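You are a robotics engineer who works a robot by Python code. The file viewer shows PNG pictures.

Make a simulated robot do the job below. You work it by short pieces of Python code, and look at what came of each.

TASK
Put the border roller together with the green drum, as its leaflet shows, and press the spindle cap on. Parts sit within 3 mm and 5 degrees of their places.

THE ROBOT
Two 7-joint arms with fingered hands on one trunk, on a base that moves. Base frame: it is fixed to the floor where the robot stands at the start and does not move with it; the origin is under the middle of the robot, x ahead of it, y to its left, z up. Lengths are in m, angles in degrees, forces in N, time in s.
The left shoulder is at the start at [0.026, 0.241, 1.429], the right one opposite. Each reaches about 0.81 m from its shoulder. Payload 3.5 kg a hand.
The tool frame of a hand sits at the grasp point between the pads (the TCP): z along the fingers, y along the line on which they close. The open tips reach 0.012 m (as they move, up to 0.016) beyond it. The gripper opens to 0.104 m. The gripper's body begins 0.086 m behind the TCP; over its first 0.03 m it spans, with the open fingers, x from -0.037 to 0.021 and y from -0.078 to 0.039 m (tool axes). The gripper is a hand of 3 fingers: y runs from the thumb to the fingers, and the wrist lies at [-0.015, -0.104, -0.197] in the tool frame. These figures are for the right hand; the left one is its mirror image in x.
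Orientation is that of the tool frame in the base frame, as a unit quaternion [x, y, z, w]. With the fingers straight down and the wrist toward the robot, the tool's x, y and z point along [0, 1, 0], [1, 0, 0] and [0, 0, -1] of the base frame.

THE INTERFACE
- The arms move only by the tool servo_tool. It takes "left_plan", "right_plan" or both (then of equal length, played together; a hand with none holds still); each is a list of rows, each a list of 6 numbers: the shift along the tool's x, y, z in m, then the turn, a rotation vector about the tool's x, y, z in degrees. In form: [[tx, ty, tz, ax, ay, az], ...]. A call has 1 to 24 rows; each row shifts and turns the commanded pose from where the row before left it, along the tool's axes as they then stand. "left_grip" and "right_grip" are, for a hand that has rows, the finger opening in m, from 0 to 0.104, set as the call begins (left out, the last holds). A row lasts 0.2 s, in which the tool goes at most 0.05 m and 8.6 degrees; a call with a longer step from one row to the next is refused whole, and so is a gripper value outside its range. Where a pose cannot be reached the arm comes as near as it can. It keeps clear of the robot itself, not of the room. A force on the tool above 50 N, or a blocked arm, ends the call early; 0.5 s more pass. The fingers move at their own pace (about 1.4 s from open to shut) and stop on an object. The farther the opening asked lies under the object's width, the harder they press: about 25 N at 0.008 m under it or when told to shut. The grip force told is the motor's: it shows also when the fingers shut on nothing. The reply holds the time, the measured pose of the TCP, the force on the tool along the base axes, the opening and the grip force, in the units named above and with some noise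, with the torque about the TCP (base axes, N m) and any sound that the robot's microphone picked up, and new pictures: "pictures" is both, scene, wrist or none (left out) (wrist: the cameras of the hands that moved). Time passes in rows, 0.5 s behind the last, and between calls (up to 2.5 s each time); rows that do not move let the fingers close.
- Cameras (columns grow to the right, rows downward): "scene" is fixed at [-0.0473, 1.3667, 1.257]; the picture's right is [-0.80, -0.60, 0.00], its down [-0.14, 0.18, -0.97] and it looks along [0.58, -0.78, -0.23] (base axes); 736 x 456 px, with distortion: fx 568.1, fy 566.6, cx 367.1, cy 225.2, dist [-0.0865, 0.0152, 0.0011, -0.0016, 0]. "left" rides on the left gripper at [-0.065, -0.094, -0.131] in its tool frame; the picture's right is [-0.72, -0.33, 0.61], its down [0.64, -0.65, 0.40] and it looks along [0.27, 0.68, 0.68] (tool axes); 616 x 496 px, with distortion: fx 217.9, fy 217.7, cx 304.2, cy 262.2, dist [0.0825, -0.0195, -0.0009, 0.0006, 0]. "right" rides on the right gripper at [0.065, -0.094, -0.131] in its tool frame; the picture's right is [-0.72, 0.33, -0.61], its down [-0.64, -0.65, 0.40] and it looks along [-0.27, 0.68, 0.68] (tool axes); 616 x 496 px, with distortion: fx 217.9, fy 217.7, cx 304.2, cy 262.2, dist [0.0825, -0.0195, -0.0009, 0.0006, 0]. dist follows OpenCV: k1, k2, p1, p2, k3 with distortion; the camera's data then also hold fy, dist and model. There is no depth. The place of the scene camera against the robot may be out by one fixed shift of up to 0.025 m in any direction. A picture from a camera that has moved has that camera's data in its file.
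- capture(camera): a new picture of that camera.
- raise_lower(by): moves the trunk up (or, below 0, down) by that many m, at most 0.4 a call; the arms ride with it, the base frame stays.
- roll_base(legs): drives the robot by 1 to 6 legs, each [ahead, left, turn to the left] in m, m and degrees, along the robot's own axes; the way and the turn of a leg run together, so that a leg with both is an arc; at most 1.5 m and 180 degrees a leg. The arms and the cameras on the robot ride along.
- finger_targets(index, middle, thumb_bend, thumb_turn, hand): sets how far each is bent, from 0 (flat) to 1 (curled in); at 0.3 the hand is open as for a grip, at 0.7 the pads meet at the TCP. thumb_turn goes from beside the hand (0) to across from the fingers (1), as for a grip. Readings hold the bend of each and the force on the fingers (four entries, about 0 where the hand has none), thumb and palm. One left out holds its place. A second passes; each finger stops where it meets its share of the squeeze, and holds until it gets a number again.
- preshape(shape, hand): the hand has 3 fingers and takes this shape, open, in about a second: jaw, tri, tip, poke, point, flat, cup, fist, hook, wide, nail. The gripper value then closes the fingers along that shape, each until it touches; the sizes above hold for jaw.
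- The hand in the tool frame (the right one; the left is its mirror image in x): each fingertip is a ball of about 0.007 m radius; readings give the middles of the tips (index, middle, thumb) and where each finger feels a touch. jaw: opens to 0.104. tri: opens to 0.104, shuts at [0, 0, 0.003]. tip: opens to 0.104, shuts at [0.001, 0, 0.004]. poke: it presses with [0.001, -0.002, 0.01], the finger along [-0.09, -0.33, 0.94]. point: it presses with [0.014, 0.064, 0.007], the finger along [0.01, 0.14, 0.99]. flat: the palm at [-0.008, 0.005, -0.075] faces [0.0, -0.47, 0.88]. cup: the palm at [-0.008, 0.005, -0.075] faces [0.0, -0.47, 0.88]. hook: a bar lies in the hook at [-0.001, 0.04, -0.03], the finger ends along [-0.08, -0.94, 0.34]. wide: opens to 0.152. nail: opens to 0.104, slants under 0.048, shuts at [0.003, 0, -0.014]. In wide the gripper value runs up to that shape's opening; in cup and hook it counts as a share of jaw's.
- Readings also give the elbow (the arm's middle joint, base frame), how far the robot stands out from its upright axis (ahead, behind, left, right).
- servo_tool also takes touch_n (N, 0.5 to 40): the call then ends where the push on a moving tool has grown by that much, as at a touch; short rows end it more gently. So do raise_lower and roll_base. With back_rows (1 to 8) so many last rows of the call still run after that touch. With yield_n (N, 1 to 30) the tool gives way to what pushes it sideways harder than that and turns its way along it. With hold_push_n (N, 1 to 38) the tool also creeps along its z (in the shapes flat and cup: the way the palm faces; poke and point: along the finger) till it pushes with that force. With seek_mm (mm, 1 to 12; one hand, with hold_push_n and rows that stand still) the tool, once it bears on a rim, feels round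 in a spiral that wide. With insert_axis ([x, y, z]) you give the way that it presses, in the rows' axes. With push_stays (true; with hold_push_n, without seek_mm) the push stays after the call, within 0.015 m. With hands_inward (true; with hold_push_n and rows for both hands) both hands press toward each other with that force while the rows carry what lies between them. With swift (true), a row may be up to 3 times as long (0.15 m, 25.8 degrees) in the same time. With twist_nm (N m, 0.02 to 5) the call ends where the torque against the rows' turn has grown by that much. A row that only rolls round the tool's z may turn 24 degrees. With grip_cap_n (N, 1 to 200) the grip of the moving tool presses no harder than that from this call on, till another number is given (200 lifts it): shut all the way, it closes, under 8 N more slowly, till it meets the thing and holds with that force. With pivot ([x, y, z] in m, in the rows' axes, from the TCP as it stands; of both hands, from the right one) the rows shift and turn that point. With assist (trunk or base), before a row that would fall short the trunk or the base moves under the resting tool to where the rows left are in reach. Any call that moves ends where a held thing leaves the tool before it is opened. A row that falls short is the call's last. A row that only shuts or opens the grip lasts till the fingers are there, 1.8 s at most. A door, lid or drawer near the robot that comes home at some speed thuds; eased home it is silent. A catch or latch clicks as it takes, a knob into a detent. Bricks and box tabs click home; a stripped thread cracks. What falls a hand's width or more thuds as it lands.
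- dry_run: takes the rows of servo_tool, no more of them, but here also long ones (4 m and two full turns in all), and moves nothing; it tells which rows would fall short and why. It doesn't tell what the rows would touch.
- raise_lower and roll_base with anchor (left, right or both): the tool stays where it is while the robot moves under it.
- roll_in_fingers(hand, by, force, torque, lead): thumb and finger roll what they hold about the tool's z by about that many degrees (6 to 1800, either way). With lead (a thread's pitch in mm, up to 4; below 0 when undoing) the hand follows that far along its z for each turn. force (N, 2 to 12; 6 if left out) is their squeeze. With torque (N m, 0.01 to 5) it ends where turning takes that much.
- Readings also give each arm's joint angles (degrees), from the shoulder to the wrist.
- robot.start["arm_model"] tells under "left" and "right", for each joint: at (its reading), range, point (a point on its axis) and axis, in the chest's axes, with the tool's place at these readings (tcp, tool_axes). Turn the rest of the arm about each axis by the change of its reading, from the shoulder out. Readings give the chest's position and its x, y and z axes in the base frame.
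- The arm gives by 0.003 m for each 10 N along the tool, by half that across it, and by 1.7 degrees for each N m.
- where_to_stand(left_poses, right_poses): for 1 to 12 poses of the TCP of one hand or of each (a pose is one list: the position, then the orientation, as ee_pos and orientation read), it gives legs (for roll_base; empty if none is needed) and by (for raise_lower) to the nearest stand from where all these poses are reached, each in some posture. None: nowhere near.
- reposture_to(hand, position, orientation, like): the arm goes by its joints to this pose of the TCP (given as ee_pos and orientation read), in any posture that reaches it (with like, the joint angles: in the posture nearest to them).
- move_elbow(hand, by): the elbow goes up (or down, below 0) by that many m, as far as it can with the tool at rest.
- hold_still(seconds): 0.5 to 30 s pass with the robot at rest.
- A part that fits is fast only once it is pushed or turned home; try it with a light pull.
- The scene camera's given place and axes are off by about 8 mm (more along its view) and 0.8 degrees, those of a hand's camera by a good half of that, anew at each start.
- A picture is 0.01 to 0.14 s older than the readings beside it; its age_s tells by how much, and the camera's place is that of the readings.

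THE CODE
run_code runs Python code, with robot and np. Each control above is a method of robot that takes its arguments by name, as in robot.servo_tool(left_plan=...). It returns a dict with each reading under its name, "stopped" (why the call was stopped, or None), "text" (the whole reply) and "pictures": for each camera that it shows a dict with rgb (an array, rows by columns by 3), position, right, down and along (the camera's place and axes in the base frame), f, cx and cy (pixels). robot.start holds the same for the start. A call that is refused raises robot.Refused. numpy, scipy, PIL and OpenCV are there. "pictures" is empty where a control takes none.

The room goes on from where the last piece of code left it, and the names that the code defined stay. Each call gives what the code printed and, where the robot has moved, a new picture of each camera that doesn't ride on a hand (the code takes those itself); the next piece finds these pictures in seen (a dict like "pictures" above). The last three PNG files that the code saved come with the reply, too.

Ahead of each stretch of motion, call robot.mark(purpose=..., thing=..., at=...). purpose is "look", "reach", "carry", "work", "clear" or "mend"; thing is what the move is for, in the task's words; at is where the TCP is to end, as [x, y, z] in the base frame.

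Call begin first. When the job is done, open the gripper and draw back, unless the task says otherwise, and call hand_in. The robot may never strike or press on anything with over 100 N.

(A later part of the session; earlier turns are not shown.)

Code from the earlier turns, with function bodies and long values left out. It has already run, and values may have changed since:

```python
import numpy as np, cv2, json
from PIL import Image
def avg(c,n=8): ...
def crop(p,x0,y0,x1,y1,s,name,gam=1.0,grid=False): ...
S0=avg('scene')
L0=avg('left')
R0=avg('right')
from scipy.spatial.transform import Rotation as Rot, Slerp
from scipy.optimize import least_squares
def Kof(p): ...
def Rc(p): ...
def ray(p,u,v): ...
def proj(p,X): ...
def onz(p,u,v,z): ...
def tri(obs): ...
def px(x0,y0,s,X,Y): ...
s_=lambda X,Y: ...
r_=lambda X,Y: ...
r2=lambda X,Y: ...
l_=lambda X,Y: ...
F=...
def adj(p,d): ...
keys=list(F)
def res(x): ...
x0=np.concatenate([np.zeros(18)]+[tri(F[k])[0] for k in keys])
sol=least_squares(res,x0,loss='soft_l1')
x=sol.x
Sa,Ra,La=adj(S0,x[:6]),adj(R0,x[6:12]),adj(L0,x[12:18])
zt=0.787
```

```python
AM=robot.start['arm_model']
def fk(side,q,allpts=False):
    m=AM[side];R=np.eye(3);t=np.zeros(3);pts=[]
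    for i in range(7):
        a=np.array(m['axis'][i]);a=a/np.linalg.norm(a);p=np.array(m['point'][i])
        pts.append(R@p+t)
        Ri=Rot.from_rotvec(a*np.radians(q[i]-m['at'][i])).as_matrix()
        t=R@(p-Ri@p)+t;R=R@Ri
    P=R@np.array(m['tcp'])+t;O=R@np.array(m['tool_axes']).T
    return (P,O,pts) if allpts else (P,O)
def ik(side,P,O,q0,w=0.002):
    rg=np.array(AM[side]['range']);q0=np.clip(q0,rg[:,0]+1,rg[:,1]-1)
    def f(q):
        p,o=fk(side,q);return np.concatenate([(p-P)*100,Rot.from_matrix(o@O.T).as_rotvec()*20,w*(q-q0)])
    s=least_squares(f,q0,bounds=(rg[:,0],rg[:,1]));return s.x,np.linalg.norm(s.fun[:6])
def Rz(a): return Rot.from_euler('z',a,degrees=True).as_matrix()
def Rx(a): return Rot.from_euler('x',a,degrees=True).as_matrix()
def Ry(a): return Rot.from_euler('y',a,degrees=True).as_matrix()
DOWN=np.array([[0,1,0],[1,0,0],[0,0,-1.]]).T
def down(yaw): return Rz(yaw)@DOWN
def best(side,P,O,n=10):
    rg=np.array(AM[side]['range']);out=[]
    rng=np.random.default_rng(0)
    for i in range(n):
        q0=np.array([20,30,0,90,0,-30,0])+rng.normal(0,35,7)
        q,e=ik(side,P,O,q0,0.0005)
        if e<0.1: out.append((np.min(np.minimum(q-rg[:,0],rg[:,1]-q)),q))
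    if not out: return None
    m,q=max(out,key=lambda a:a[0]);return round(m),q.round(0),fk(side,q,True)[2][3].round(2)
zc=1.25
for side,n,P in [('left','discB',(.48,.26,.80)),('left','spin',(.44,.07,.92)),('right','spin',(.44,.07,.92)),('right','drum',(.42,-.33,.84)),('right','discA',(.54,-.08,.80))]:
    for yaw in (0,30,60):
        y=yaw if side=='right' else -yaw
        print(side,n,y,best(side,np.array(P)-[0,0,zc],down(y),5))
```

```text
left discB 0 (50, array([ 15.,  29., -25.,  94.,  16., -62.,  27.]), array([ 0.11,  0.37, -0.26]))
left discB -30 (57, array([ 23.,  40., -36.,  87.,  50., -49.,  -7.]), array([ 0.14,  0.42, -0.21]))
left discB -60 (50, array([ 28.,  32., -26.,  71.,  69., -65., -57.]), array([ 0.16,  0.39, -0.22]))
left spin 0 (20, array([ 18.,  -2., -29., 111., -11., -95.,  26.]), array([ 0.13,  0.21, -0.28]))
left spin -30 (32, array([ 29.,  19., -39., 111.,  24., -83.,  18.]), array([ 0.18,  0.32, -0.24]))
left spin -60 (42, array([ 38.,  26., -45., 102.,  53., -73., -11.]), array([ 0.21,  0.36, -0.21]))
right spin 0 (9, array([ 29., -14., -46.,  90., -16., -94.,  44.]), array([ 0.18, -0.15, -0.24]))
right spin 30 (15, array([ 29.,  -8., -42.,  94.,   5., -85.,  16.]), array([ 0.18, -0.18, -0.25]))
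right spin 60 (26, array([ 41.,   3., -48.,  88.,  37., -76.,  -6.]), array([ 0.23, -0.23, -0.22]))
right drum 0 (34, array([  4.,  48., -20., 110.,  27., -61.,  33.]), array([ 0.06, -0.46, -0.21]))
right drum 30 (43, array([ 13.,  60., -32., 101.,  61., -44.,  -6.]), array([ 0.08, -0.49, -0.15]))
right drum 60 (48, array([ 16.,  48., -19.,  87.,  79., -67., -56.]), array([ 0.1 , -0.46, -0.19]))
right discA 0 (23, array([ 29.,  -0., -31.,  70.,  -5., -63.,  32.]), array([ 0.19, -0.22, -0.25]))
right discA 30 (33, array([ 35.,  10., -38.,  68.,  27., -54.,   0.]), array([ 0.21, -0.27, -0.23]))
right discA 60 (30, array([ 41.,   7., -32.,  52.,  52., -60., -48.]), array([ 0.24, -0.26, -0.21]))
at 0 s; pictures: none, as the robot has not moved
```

```python
def track(side,q,poses,n=8):
    rg=np.array(AM[side]['range']);mm=999;me=0
    P0,O0=fk(side,q)
    for P,O in poses:
        sl=Slerp([0,1],Rot.from_matrix([O0,O]))
        for t in np.linspace(0,1,n+1)[1:]:
            q,e=ik(side,P0+(P-P0)*t,sl(t).as_matrix(),q);me=max(me,e);mm=min(mm,np.min(np.minimum(q-rg[:,0],rg[:,1]-q)))
        P0,O0=P,O
    return q,round(mm),round(me,2)
qR=np.array([35,10,-38,68,27,-54,0.]);qL=np.array([38,26,-45,102,53,-73,-11.])
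for H in [(0.45,0.0,-0.2),(0.42,0,-0.12)]:
  for tilt in (90,110):
    for rg_,rt_ in [(45,-45),(0,-90),(20,-70),(-45,45),(90,0)]:
        # roll: + = tool y tips upward
        Og=Rx(tilt-90)@Ry(-rg_)@Rx(90)@DOWN; Ot=Rx(tilt-90)@Ry(-rt_)@Rx(-90)@DOWN
        a=track('right',qR,[(np.array(H),Og)],6);b=track('left',qL,[(np.array(H),Ot)],6)
        print(H,tilt,rg_,rt_,'R',a[0].round(0),a[1:],'L',b[0].round(0),b[1:])
```

```text
(0.45, 0.0, -0.2) 90 45 -45 R [ 12.  -3.  -5.  85. 113. -57. -47.] (20, np.float64(0.0)) L [ 17.   7. -14. 112.  53. -74.  94.] (30, np.float64(0.0))
(0.45, 0.0, -0.2) 90 0 -90 R [  6.   0.  -8. 107.  69. -49.  31.] (23, np.float64(0.0)) L [ 32.   6. -14.  97.  65. -99. 129.] (16, np.float64(0.0))
(0.45, 0.0, -0.2) 90 20 -70 R [  7.   0.  -8.  99.  93. -45.  -6.] (23, np.float64(0.0)) L [ 26.   7. -14. 105.  59. -89. 115.] (26, np.float64(0.0))
(0.45, 0.0, -0.2) 90 -45 45 R [ 15.  -7.  -3. 112.  45. -85.  83.] (16, np.float64(0.0)) L [ 12.  -1.  -7.  85. 116. -55. -48.] (22, np.float64(0.0))
(0.45, 0.0, -0.2) 90 90 0 R [ 29.  -3.  -5.  55. 127. -89. -98.] (20, np.float64(0.0)) L [  8.   7. -14. 107.  72. -42.  35.] (30, np.float64(0.0))
(0.45, 0.0, -0.2) 110 45 -45 R [ 13. -14.   4.  69. 127. -70. -59.] (9, np.float64(0.0)) L [ 26.   4. -18. 115.  37. -93.  98.] (22, np.float64(0.0))
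(0.45, 0.0, -0.2) 110 0 -90 R [  3.  -8.  -4.  95.  96. -48.  10.] (15, np.float64(0.0)) L [  41.    1.  -18.   97.   50. -115.  135.] (0, np.float64(0.0))
(0.45, 0.0, -0.2) 110 20 -70 R [  6. -12.  -0.  85. 113. -54. -24.] (11, np.float64(0.0)) L [  34.   -0.  -16.  107.   40. -109.  117.] (6, np.float64(0.0))
(0.45, 0.0, -0.2) 110 -45 45 R [ 10.  -7.  -0. 103.  66. -71.  75.] (16, np.float64(0.0)) L [ 16.  11. -16.  98.  97. -47. -28.] (34, np.float64(0.0))
(0.45, 0.0, -0.2) 110 90 0 R [  44.  -10.    5.   14.  133. -111. -116.] (4, np.float64(0.03)) L [ 14.   9. -16. 115.  48. -58.  50.] (29, np.float64(0.0))
(0.42, 0, -0.12) 90 45 -45 R [  9.   1.  -9. 106. 105. -47. -28.] (24, np.float64(0.0)) L [ 23.   7. -13. 124.  52. -85. 108.] (20, np.float64(0.0))
(0.42, 0, -0.12) 90 0 -90 R [  7.  -2.  -8. 123.  56. -58.  50.] (21, np.float64(0.0)) L [  38.    5.  -12.  108.   70. -107.  144.] (8, np.float64(0.0))
(0.42, 0, -0.12) 90 20 -70 R [  7.   3. -11. 117.  76. -44.  19.] (26, np.float64(0.0)) L [ 32.   7. -14. 117.  61. -99. 130.] (16, np.float64(0.0))
(0.42, 0, -0.12) 90 -45 45 R [ 21. -10.  -3. 124.  43. -99.  96.] (13, np.float64(0.0)) L [  9.   3. -11. 106. 107. -45. -29.] (26, np.float64(0.0))
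(0.42, 0, -0.12) 90 90 0 R [ 22.  -1.  -7.  83. 127. -75. -82.] (22, np.float64(0.0)) L [  9.   5. -12. 123.  57. -52.  55.] (21, np.float64(0.0))
(0.42, 0, -0.12) 110 45 -45 R [  6. -13.  -2.  94. 121. -57. -44.] (10, np.float64(0.0)) L [  35.    3.  -18.  124.   41. -107.  109.] (8, np.float64(0.0))
(0.42, 0, -0.12) 110 0 -90 R [  1.  -6.  -7. 114.  79. -45.  34.] (17, np.float64(0.0)) L [  52.    9.  -26.  105.   69. -115.  155.] (0, np.float64(0.0))
(0.42, 0, -0.12) 110 20 -70 R [  1.  -9.  -6. 107. 102. -43.  -5.] (14, np.float64(0.0)) L [  45.    5.  -21.  115.   54. -115.  135.] (0, np.float64(0.0))
(0.42, 0, -0.12) 110 -45 45 R [ 11. -10.  -0. 120.  59. -80.  91.] (13, np.float64(0.0)) L [ 18.  16. -17. 114.  84. -44.  -4.] (30, np.float64(0.0))
(0.42, 0, -0.12) 110 90 0 R [ 22. -12.  -1.  68. 136. -86. -94.] (11, np.float64(0.0)) L [ 20.   9. -16. 128.  43. -71.  65.] (16, np.float64(0.0))
at 0 s; pictures: none, as the robot has not moved
```

```python
def show(r,sides=('left','right')):
    print('t',r['t'],'stopped',r['stopped'])
    for s in sides:
        print(s,r[s+'_ee_pos'],r[s+'_orientation'],'F',r[s+'_ft_force'],'T',r[s+'_torque'],'w',r[s+'_width'],'g',r[s+'_gripper_force'],'q',r[s+'_joint angles'],'ff',r[s+'_finger forces'])
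robot.mark(purpose='reach',thing='border roller parts',at=[0.44,0.71,0.98])
r=robot.roll_base(legs=[[0.2266,0.2905,10.5]])
show(r);print(r['robot x, y, heading'])
L1=avg('left',5);R1=avg('right',5)
r=robot.raise_lower(by=-0.16)
print(r['text'])
L2=avg('left',5);R2=avg('right',5);S2=avg('scene',5)
Image.fromarray(np.vstack([np.hstack([L1['rgb'],R1['rgb']]),np.hstack([L2['rgb'],R2['rgb']])])).save('a.png')
```

```text
t 2.9 stopped None
left [0.4377, 0.7043, 1.1467] [0.638, 0.77, 0.0, 0.0] F [0.2, -0.6, 0.3] T [0.01, -0.02, -0.01] w 0.1037 g 0.1 q [-24.2, 48.0, 23.0, 143.8, 42.3, -81.5, 26.8] ff [0.1, 0.0, 0.0, 0.0, 0.1, 0.1]
right [0.6513, 0.46, 1.242] [0.638, 0.77, 0.0, -0.001] F [0.1, 0.2, -0.1] T [-0.02, 0.0, -0.03] w 0.1038 g 0.0 q [73.0, -2.5, -67.5, 88.3, 32.0, -103.2, 71.6] ff [0.0, 0.0, 0.0, 0.0, 0.1, 0.1]
[0.1973, 0.2989, 10.6]
t: 5.4
left_ee_pos: [0.4418, 0.7057, 0.9713]
left_orientation: [0.639, 0.768, -0.023, -0.017]
left_ft_force: [1.0, 0.2, -0.1]
left_torque: [0.02, 0.02, 0.0]
left_width: 0.1037
left_gripper_force: 0.0
left_shape: jaw
left_bend: [0.3, 0.3, 0.3, 0.97]
left_finger forces: [0.0, 0.0, 0.1, 0.1, 0.0, 0.0]
left_fingertips: [[-0.0062, 0.0576, 0.0024], [0.0112, 0.0581, 0.004], [-0.0001, -0.0586, 0.0019]]
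left_joint angles: [-23.6, 46.5, 23.7, 143.9, 42.5, -82.2, 25.4]
left_elbow: [0.0897, 0.7563, 1.0779]
right_ee_pos: [0.6525, 0.4604, 1.084]
right_orientation: [0.638, 0.77, 0.0, -0.001]
right_ft_force: [0.1, -0.5, -0.5]
right_torque: [0.0, 0.01, -0.03]
right_width: 0.1038
right_gripper_force: 0.1
right_shape: jaw
right_bend: [0.3, 0.3, 0.3, 0.97]
right_finger forces: [0.1, 0.0, 0.1, 0.1, 0.1, 0.0]
right_fingertips: [[0.0066, 0.058, 0.0031], [-0.0111, 0.0589, 0.0041], [-0.0004, -0.0593, 0.0026]]
right_joint angles: [60.4, -11.4, -51.4, 93.5, 8.4, -113.7, 55.2]
right_elbow: [0.5222, 0.2016, 1.1193]
trunk travel left (down, up): [-0.364, 0.39]
robot x, y, heading: [0.1974, 0.299, 10.7]
stands out: [0.552, 0.24, 0.544, 0.303]
chest position: [0.2257, 0.3075, 1.2707]
chest axes: [[0.9795, 0.1842, -0.0816], [-0.1848, 0.9828, 0.0001], [0.0802, 0.0149, 0.9967]]
at 5 s; pictures: scene, a.png
```

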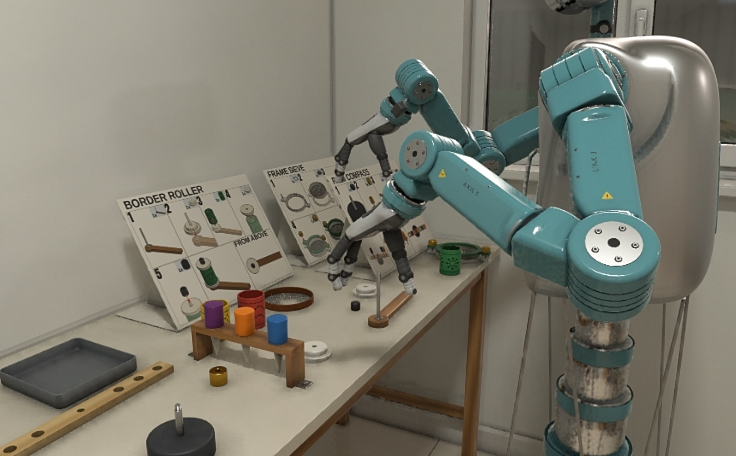

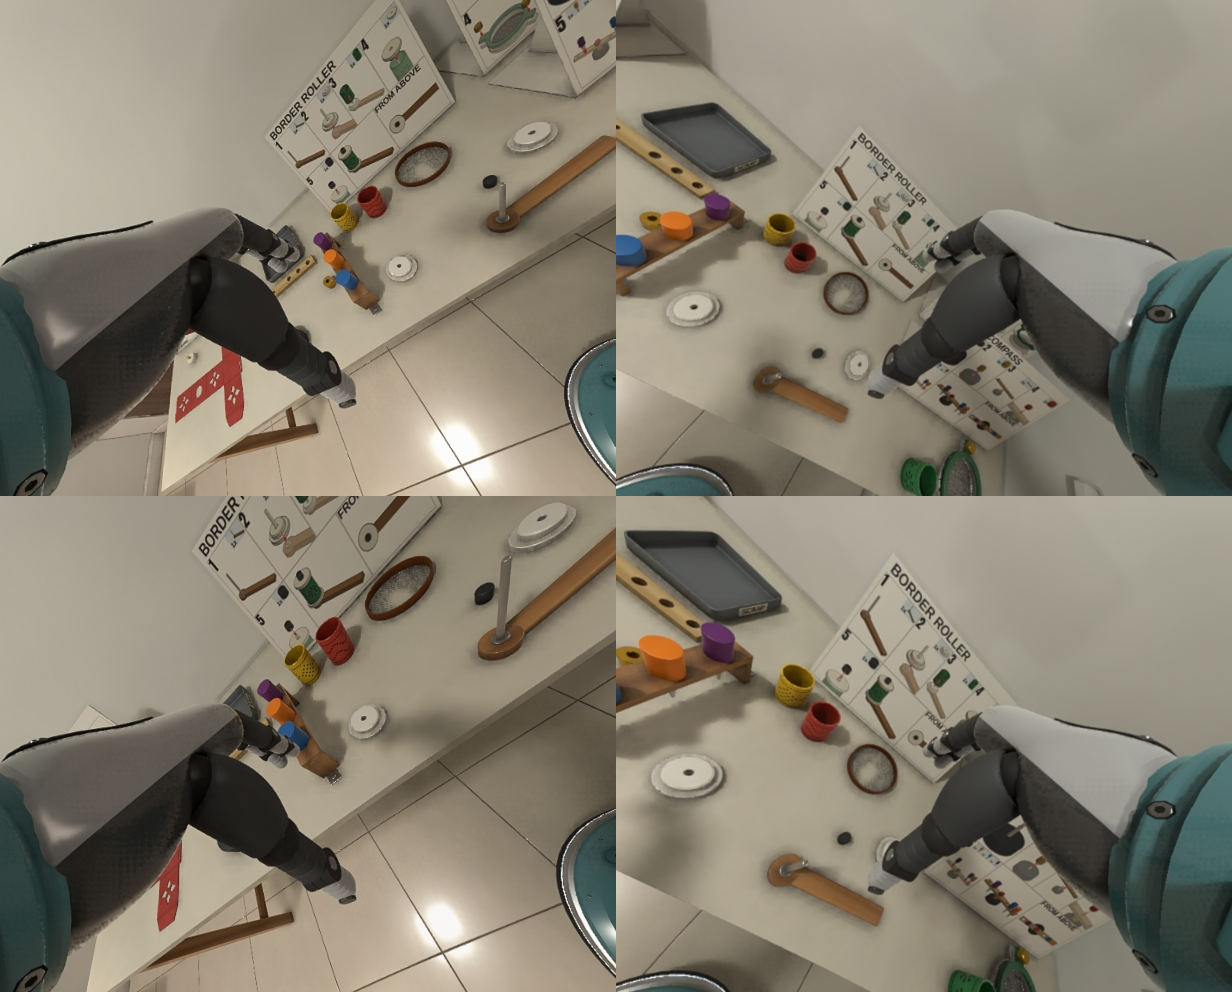

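```python
last=r
def virt(p,X,half,N=500,up=(0,0,1),gam=1.0):
    # undistorted virtual view centred on X, half-width 'half' metres at X
    X=np.array(X,float);o=np.array(p['position']);a=X-o;D=np.linalg.norm(a);a/=D
    rt=np.cross(a,up);rt/=np.linalg.norm(rt);dn=np.cross(a,rt)
    g=((np.arange(N)+.5)/N*2-1)*half;U,V=np.meshgrid(g,g)
    W=X+U[...,None]*rt+V[...,None]*dn
    uv=proj(p,W.reshape(-1,3)).reshape(N,N,2).astype(np.float32)
    im=cv2.remap(p['rgb'],uv[...,0],uv[...,1],cv2.INTER_CUBIC)
    if gam!=1: im=(255*(im/255.)**gam).astype(np.uint8)
    return im,uv
def mosaic(ims,cols,name):
    while len(ims)%cols: ims=ims+[np.zeros_like(ims[0])]
    Image.fromarray(np.vstack([np.hstack(ims[i:i+cols]) for i in range(0,len(ims),cols)])).save(name)
pts={'B':(0.62,0.655,0.795),'A':(0.745,0.333,0.795),'cap':(0.702,0.429,0.793),'sp':(0.613,0.464,0.845)}
VV={};ims=[]
for cn,p in dict(L1=L1,L2=L2,R1=R1,R2=R2).items():
    for k,X in pts.items():
        im,uv=virt(p,X,0.07 if k=='sp' else 0.05,350);VV[cn,k]=uv;ims.append(im)
mosaic(ims,4,'a.png')
mosaic([virt(R2,(0.98,0.545,0.88),0.24,800)[0],virt(L2,(0.98,0.545,0.88),0.24,800)[0]],2,'b.png')
```

```text
at 5 s; pictures: a.png, b.png
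```

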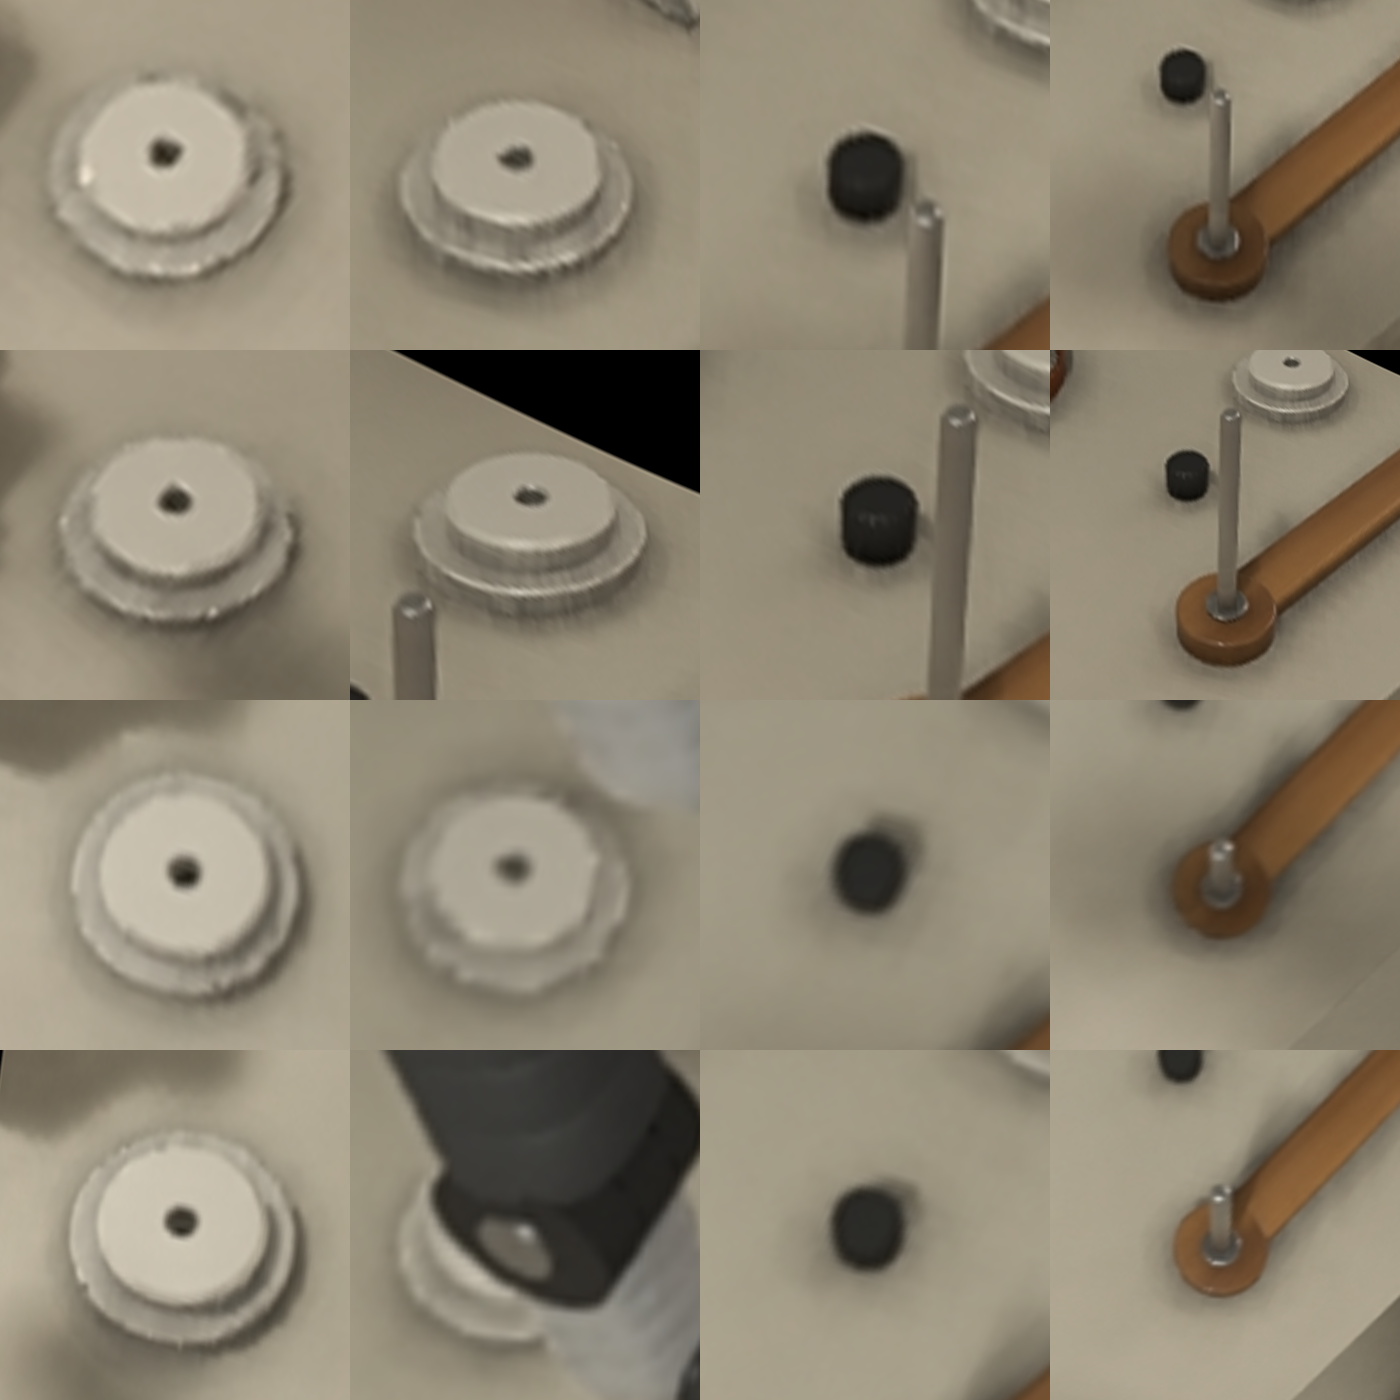

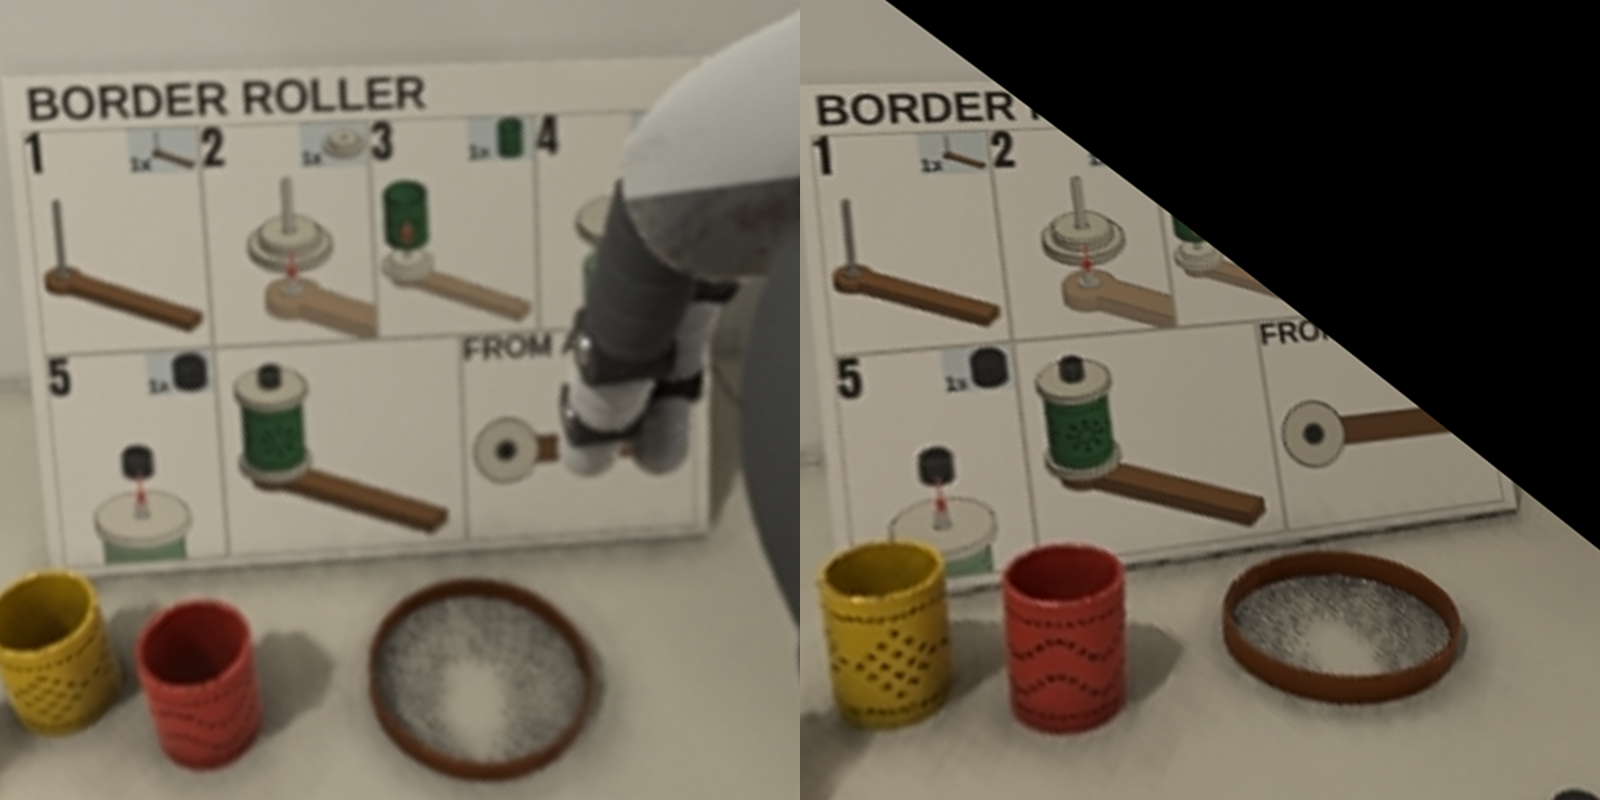

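```python
PIC=dict(S0=S0,L0=L0,R0=R0,L1=L1,R1=R1,L2=L2,R2=R2)
OBS=[]
nm={id(S0):'S0',id(L0):'L0',id(R0):'R0'}
for k,kk in dict(tip='tip',sbase='sbase',discA='A',cap='cap',drumtop='drumtop',hend='hend').items():
    for p,u,v in F[k]: OBS.append((nm[id(p)],kk,u,v,0.4 if kk not in('hend',) else 1.0))
OBS.append(('S0','B')+px(280,230,6,206,697)+(0.3,))
def vuv(uv,X,Y):
    N=uv.shape[0];return tuple(cv2.getRectSubPix(np.ascontiguousarray(uv[...,i]),(1,1),(X%N-.5,Y%N-.5))[0,0] for i in (0,1))
for cn,vk,k,X,Y in [('L1','B','B',165,152),('L1','A','A',516,157),('L1','cap','cap',866,177),('L1','cap','tip',929,210),('L1','sp','sbase',1218,241),
 ('L2','B','B',175,499),('L2','A','A',530,495),('L2','cap','cap',879,521),('L2','A','tip',414,602),('L2','sp','sbase',1227,604),
 ('R1','B','B',184,872),('R1','A','A',513,867),('R1','cap','cap',869,873),('R1','sp','tip',1223,848),('R1','sp','sbase',1221,888),
 ('R2','B','B',181,1221),('R2','cap','cap',868,1228),('R2','sp','tip',1221,1194),('R2','sp','sbase',1221,1247)]:
    OBS.append((cn,k)+vuv(VV[cn,vk],X,Y)+(0.3,))
def adjc(p,d,e=None):
    q=dict(p);R0_=Rc(p);R=R0_@Rot.from_rotvec(d[3:6]).as_matrix();pos=np.array(p['position'])+R0_@d[:3]
    if e is not None: R=Rot.from_rotvec(e[3:6]).as_matrix()@R;pos=pos+e[:3]
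    q['position']=pos;q['right'],q['down'],q['along']=R.T;return q
CAL={c:np.zeros(6) for c in 'SLR'};PT={};EP={}
def BA(extra=None,verbose=True):
    global PT,EP
    ks=sorted({o[1] for o in OBS});pn=sorted({o[0] for o in OBS})
    x0=[CAL[c] for c in 'SLR']+[np.zeros(6)]*len(pn)+[PT[k] if k in PT else tri([(PIC[o[0]],o[2],o[3]) for o in OBS if o[1]==k])[0] for k in ks]
    x0=np.concatenate(x0);n0=18+6*len(pn)
    def un(x):
        return {c:x[6*i:6*i+6] for i,c in enumerate('SLR')},{n:x[18+6*i:24+6*i] for i,n in enumerate(pn)},{k:x[n0+3*i:n0+3*i+3] for i,k in enumerate(ks)}
    def f(x,pr=False):
        C,E,X=un(x);r=[C['S'][:3]/0.012,C['S'][3:]/0.01]
        for c in 'LR': r+=[C[c][:3]/0.003,C[c][3:]/0.006]
        for n in pn:
            s=(0.0015,0.002) if n in('L0','R0') else (0.0004,0.001)
            if n[0]=='S': s=(1e-4,1e-4)
            r+=[E[n][:3]/s[0],E[n][3:]/s[1]]
            p=adjc(PIC[n],C[n[0]],E[n]);oo=[o for o in OBS if o[0]==n]
            e=proj(p,[X[o[1]] for o in oo])-np.array([o[2:4] for o in oo])
            if pr: print(n,[(o[1],ee.round(1).tolist()) for o,ee in zip(oo,e)])
            r.append((e/np.array([o[4] for o in oo])[:,None]).ravel())
        r+=[(X['tip'][:2]-X['sbase'][:2])/0.0003,[(X['A'][2]-X['B'][2])/0.0003]]
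        if extra: r+=extra(X)
        return np.concatenate(r)
    s=least_squares(f,x0,loss='soft_l1',x_scale=0.001)
    C,EP,PT=un(s.x);CAL.update(C);sd=un(np.sqrt(np.diag(np.linalg.inv(s.jac.T@s.jac))))
    if verbose: f(s.x,True)
    print('cost',s.cost)
    for c in C: print(c,C[c].round(4),sd[0][c].round(4))
    for k in ks: print(k,PT[k].round(4),sd[2][k].round(4))
BA()
```

```text
L0 [('tip', [-0.1, -0.2]), ('sbase', [0.1, 0.2]), ('A', [0.1, -0.0]), ('cap', [0.0, 0.0]), ('drumtop', [-0.1, 0.1]), ('hend', [-0.4, -0.1])]
L1 [('B', [-0.0, 0.0]), ('A', [0.1, 0.0]), ('cap', [-0.0, -0.0]), ('tip', [-0.1, -0.0]), ('sbase', [0.1, -0.2])]
L2 [('B', [0.1, 0.0]), ('A', [-0.0, 0.1]), ('cap', [-0.0, -0.1]), ('tip', [0.0, -0.0]), ('sbase', [-0.1, 0.1])]
R0 [('tip', [-0.0, -0.0]), ('sbase', [-0.0, 0.0]), ('A', [0.0, -0.2]), ('cap', [-0.0, 0.1]), ('drumtop', [0.2, 0.1]), ('hend', [-0.1, 0.5])]
R1 [('B', [0.0, -0.0]), ('A', [0.1, 0.0]), ('cap', [-0.0, -0.0]), ('tip', [-0.9, -0.1]), ('sbase', [0.1, 0.0])]
R2 [('B', [-0.0, -0.1]), ('cap', [-0.1, 0.1]), ('tip', [0.0, 0.0]), ('sbase', [0.2, 0.0])]
S0 [('tip', [-0.1, 0.3]), ('sbase', [0.2, -0.1]), ('A', [-0.0, -0.1]), ('cap', [-0.2, 0.2]), ('drumtop', [0.1, -0.0]), ('hend', [-0.1, -0.0]), ('B', [0.1, -0.1])]
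cost 12.923731788349727
S [-0.0025  0.0014  0.01   -0.001  -0.0054 -0.0013] [0.0058 0.0059 0.0078 0.0041 0.0046 0.0055]
L [ 0.0013 -0.0001  0.0028 -0.0115  0.0082 -0.0068] [0.0025 0.0024 0.0038 0.0038 0.0031 0.0031]
R [ 0.0006 -0.0003 -0.0071 -0.0016 -0.001  -0.0002] [0.0025 0.0024 0.0042 0.0033 0.003  0.0029]
A [0.7423 0.3354 0.8024] [0.004  0.0031 0.0042]
B [0.6166 0.655  0.8024] [0.0036 0.0027 0.0042]
cap [0.6988 0.4304 0.792 ] [0.0039 0.0029 0.0042]
drumtop [0.6633 0.0655 0.8523] [0.0044 0.0035 0.0044]
hend [0.6523 0.2884 0.7943] [0.0043 0.0033 0.0048]
sbase [0.6095 0.4652 0.7981] [0.0036 0.0027 0.0042]
tip [0.6095 0.465  0.8978] [0.0036 0.0026 0.0039]
at 5 s; pictures: none, as the robot has not moved
```

```python
def cam(n): return adjc(PIC[n],CAL[n[0]],EP.get(n))
def circ(c,r,ax=(0,0,1),n=90):
    ax=np.array(ax,float);ax/=np.linalg.norm(ax);a=np.cross(ax,[1,0.1,0.05]);a/=np.linalg.norm(a);b=np.cross(ax,a)
    t=np.linspace(0,2*np.pi,n,endpoint=False);return np.array(c)+r*(np.cos(t)[:,None]*a+np.sin(t)[:,None]*b)
def vover(p,X,half,N,curves=(),up=(0,0,1),gam=1.0,con=False):
    im,uv=virt(p,X,half,N,up,gam);im=im.copy()
    if con:
        lo,hi=np.percentile(im,[1,99.8]);im=np.clip((im-lo)/(hi-lo)*255,0,255).astype(np.uint8)
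    X=np.array(X,float);o=np.array(p['position']);a=X-o;D=np.linalg.norm(a);a/=D
    rt=np.cross(a,up);rt/=np.linalg.norm(rt);dn=np.cross(a,rt)
    for C in curves:
        W=np.atleast_2d(C)-o;W=W*(D/(W@a))[:,None]
        for w in W: cv2.circle(im,(int((w@rt/half+1)/2*N),int((w@dn/half+1)/2*N)),1,(255,0,0),-1)
    return im,uv
Z=np.array([0,0,1.])
def discC(top,ax=Z,hb=0.010,hf=0.008,rb=0.0238,rf=0.0325,n=36): 
    ax=np.array(ax);return [circ(top,rb,ax,n),circ(top-hb*ax,rb,ax,n),circ(top-hb*ax,rf,ax,n),circ(top-(hb+hf)*ax,rf,ax,n),circ(top,0.0045,ax,12)]
ims=[]
for n,k in [('L2','A'),('S0','B'),('S0','A')]: ims.append(vover(cam(n),PT[k]-0.008*Z,0.04,500,discC(PT[k]),con=True)[0])
for n in ['S0','L0']: ims.append(vover(cam(n),PT['drumtop']-0.03*Z,0.05,500,[circ(PT['drumtop'],0.027,n=36),circ(PT['drumtop'],0.024,n=36),circ(PT['drumtop']-0.068*Z,0.027,n=36)])[0])
ims.append(vover(cam('L2'),PT['cap'],0.02,500,[circ(PT['cap']+0.008*Z,0.01,n=24),circ(PT['cap']-0.008*Z,0.01,n=24)],gam=0.6)[0])
mosaic(ims,3,'a.png')
```

```text
at 5 s; pictures: a.png
```

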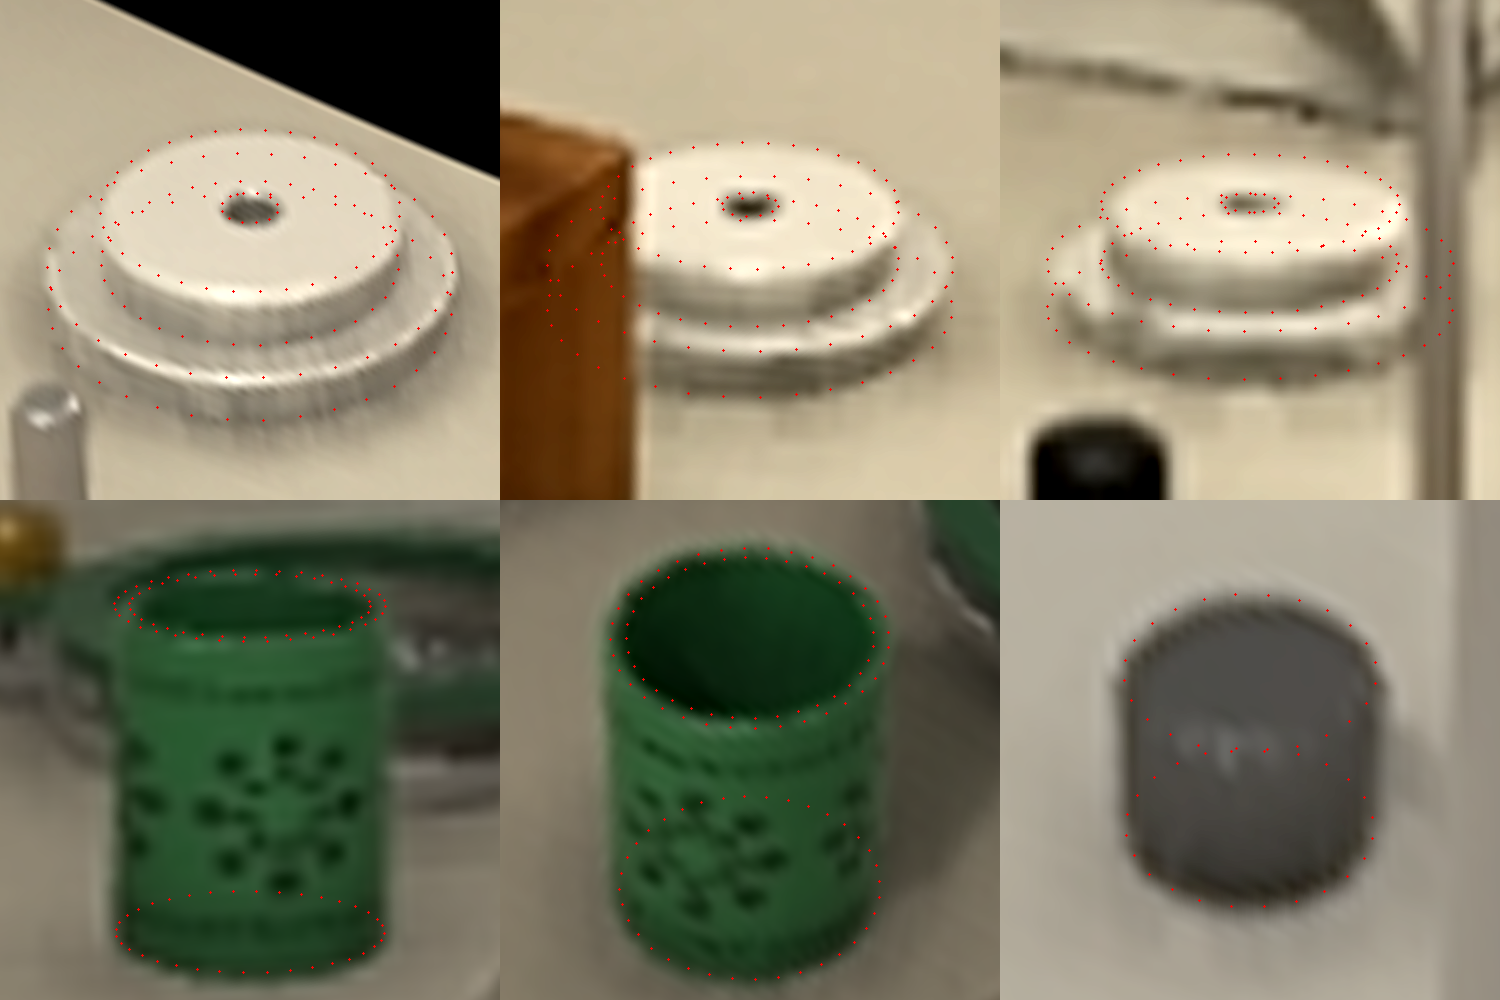

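```python
from scipy.interpolate import CubicSpline
def pose(r,s): return np.array(r[s+'_ee_pos']),Rot.from_quat(r[s+'_orientation']).as_matrix()
def bez(pts,t):
    pts=[np.array(p,float) for p in pts]
    while len(pts)>1: pts=[a*(1-t)+b*t for a,b in zip(pts[:-1],pts[1:])]
    return pts[0]
def ease(n,k=0.6):
    t=np.linspace(0,1,n+1)[1:];return (1-k)*t+k*(t-np.sin(2*np.pi*t)/(2*np.pi))
def curve(P0,O0,ctrl,O1,n,k=0.5,rot=(0,1)):
    sl=Slerp([0,1],Rot.from_matrix([O0,O1]))
    return [(bez([P0]+list(ctrl),t),sl(np.clip((t-rot[0])/(rot[1]-rot[0]),0,1)).as_matrix()) for t in ease(n,k)]
def rows(P0,O0,poses):
    out=[]
    for P,O in poses:
        d=O0.T@(P-P0);a=Rot.from_matrix(O0.T@O).as_rotvec(degrees=True)
        assert np.linalg.norm(d)<=0.05 and np.linalg.norm(a)<=8.6,(np.linalg.norm(d),np.linalg.norm(a))
        out.append([float(v) for v in np.concatenate([d,a])]);P0,O0=P,O
    return out
def mk(s,ctrl,O1,n,k=0.5,rot=(0,1)):
    P0,O0=pose(last,s)
    if O1 is None: O1=O0
    return rows(P0,O0,curve(P0,O0,ctrl,O1,n,k,rot))
def go(**kw):
    global last
    last=robot.servo_tool(**kw);show(last,[s for s in('left','right') if s+'_plan' in kw])
    ex=[l for l in last['text'].split('\n') if not l.startswith(('left_','right_','t:','trunk','robot x','stands','chest'))]
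    print(ex);return last
TP={}
def snap(n,k=5):
    global last
    c={'S':'scene','L':'left','R':'right'}[n[0]];PIC[n]=avg(c,k)
    if c!='scene':
        p=PIC[n];TP[n]=pose(last,c)
    return PIC[n]
OL=down(-20);OR=down(65)
lp=mk('left',[(0.56,0.655,0.96),PT['B']+[0,0,0.09],PT['B']+[0,0,0.045]],OL,14)
rp=mk('right',[(0.66,0.15,1.04),PT['drumtop']+[0,0,0.12],PT['drumtop']+[0,0,0.045]],OR,14,k=0.25)
print(robot.dry_run(left_plan=lp,right_plan=rp)['text'])
```

```text
every row is in reach
left fingertips at the last pose, as now bent (base frame): [[0.669, 0.63, 0.841], [0.675, 0.645, 0.84], [0.561, 0.675, 0.843]]
right fingertips at the last pose, as now bent (base frame): [[0.682, 0.12, 0.894], [0.698, 0.114, 0.893], [0.638, 0.011, 0.895]]
at 5 s; pictures: scene
```

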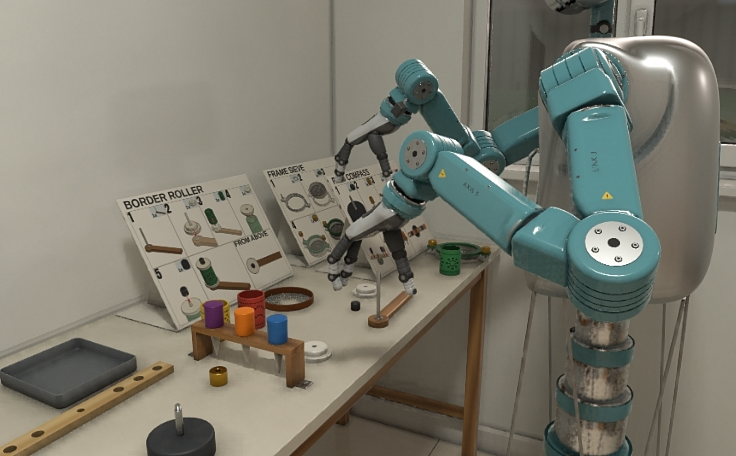

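```python
robot.mark(purpose='reach',thing='lower end disc and green drum',at=(PT['B']+[0,0,0.045]).round(4).tolist())
go(left_plan=lp,right_plan=rp,left_grip=0.066,right_grip=0.08)
print(last['left_fingertips'],last['right_fingertips'],last['chest position'])
snap('L3');snap('R3');snap('S3')
Image.fromarray(np.hstack([PIC['L3']['rgb'],PIC['R3']['rgb']])).save('a.png')
ims=[]
for n,k,h in [('L3','B',0.04),('L3','tip',0.02),('L3','sbase',0.03),('L3','A',0.04),('R3','drumtop',0.04),('R3','tip',0.02),('R3','A',0.04),('R3','cap',0.02)]:
    cv=[PT[k]] if k!='drumtop' else [circ(PT[k],0.0275,n=36)]
    if k in 'AB': cv=discC(PT[k])
    im,uv=vover(cam(n),PT[k],h,400,cv);VV[n,k]=uv;ims.append(im)
mosaic(ims,4,'b.png')
```

```text
t 8.7 stopped None
left [0.6177, 0.6547, 0.8464] [0.819, 0.573, 0.0, -0.001] F [0.2, 0.9, -0.5] T [0.03, -0.03, 0.03] w 0.067 g 0.1 q [18.0, 39.3, -22.0, 98.1, 47.1, -58.6, -9.8] ff [0.0, 0.0, 0.2, 0.1, 0.0, 0.0]
right [0.6638, 0.0636, 0.8961] [0.216, 0.976, 0.001, 0.002] F [0.1, -0.6, 0.3] T [-0.02, -0.02, -0.01] w 0.0814 g 0.1 q [21.2, 67.3, -34.0, 105.0, 85.9, -49.2, -37.0] ff [0.0, 0.1, 0.0, 0.0, 0.0, 0.1]
["left joints allow a turn about the tool's z of: [150.0, -210.0]", "right joints allow a turn about the tool's z of: [120.0, -160.0]"]
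[[-0.0061, 0.039, 0.0042], [0.0111, 0.0405, 0.0045], [-0.0002, -0.04, 0.0024]] [[0.0059, 0.0468, 0.004], [-0.0111, 0.0464, 0.0045], [0.0004, -0.0477, 0.003]] [0.2259, 0.3076, 1.2689]
at 9 s; pictures: scene, a.png, b.png
```

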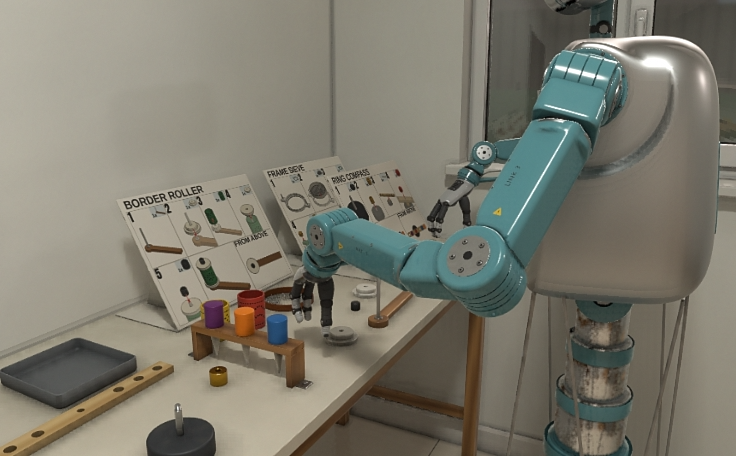

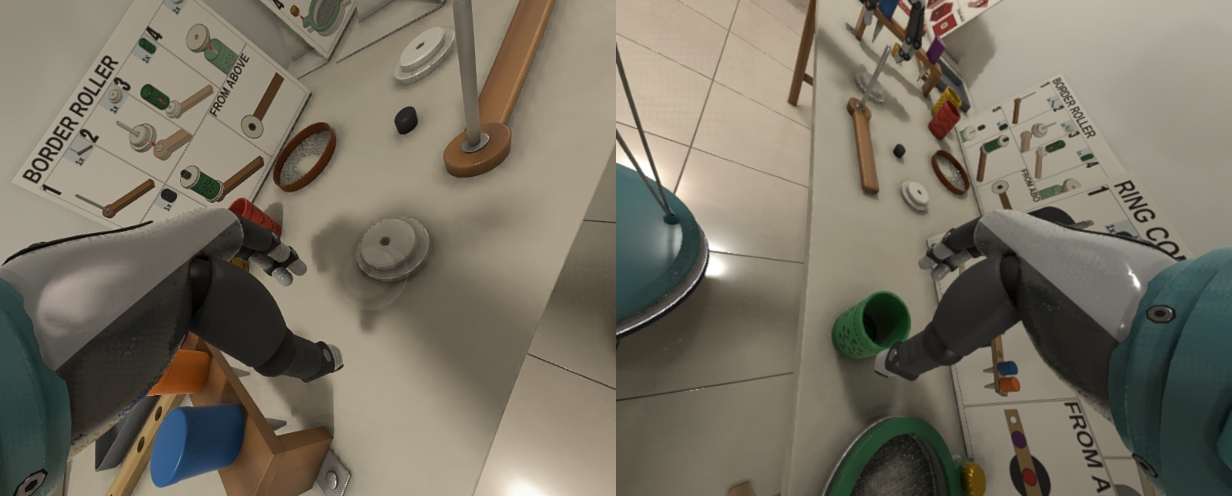

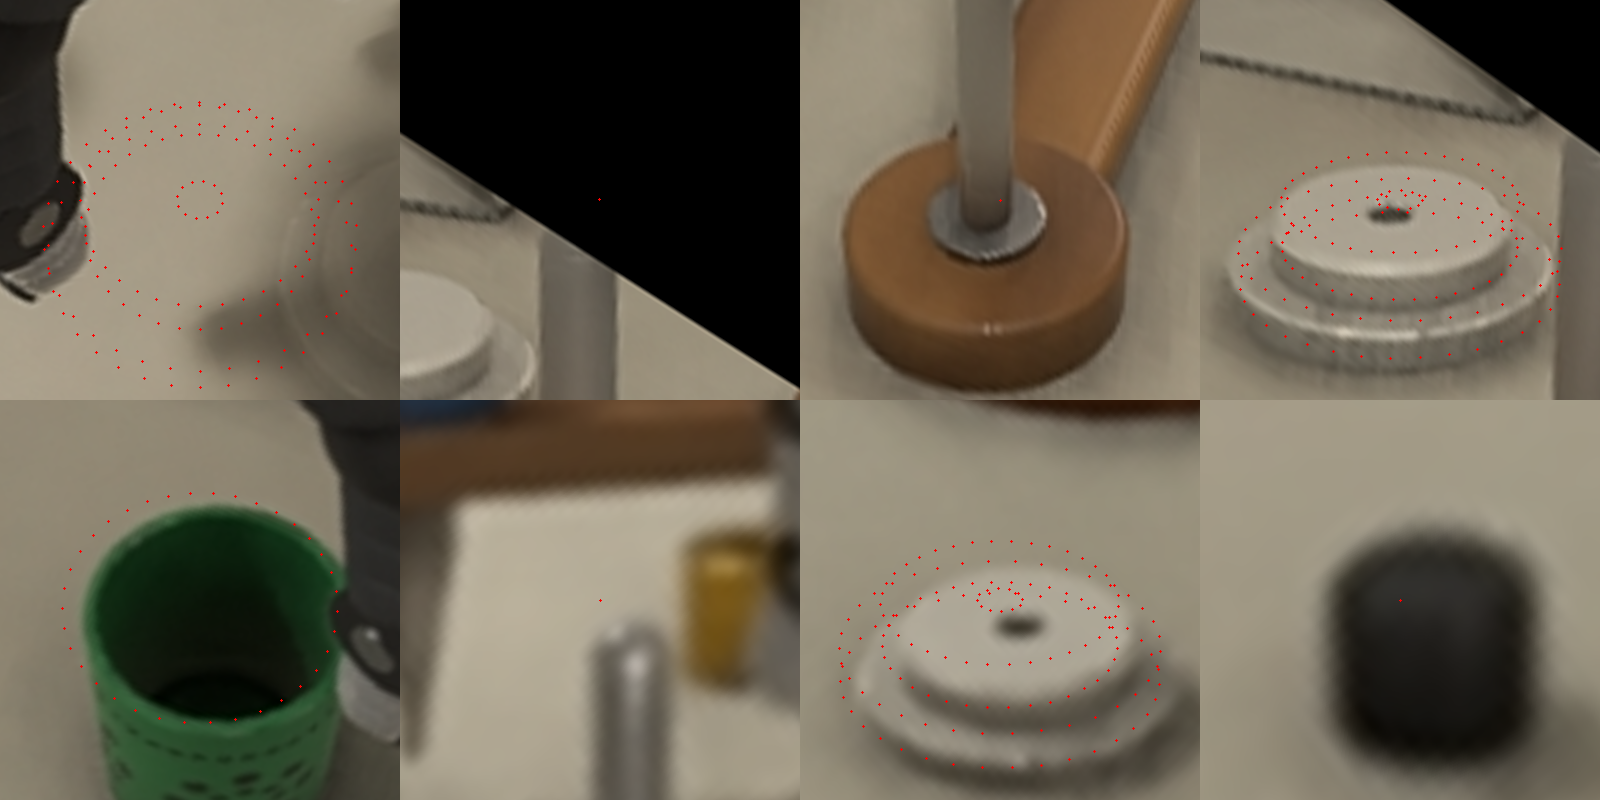

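```python
snap('L4');snap('R4');snap('S4')
Image.fromarray(np.hstack([PIC['L4']['rgb'],PIC['R4']['rgb']])).save('a.png')
Bn=onz(cam('S4'),341,329,0.8024);print(Bn)
ims=[]
for n in ['L4','R4','S4']:
    im,uv=vover(cam(n),Bn,0.05,500,[]);VV[n,'B2']=uv;ims.append(im)
mosaic(ims,3,'b.png')
print(np.abs(PIC['S4']['rgb'].astype(int)-PIC['S3']['rgb']).max(),np.abs(PIC['L4']['rgb'].astype(int)-PIC['L3']['rgb']).max())
```

```text
[0.62517068 0.56695177 0.8024    ]
3 22
at 9 s; pictures: a.png, b.png
```

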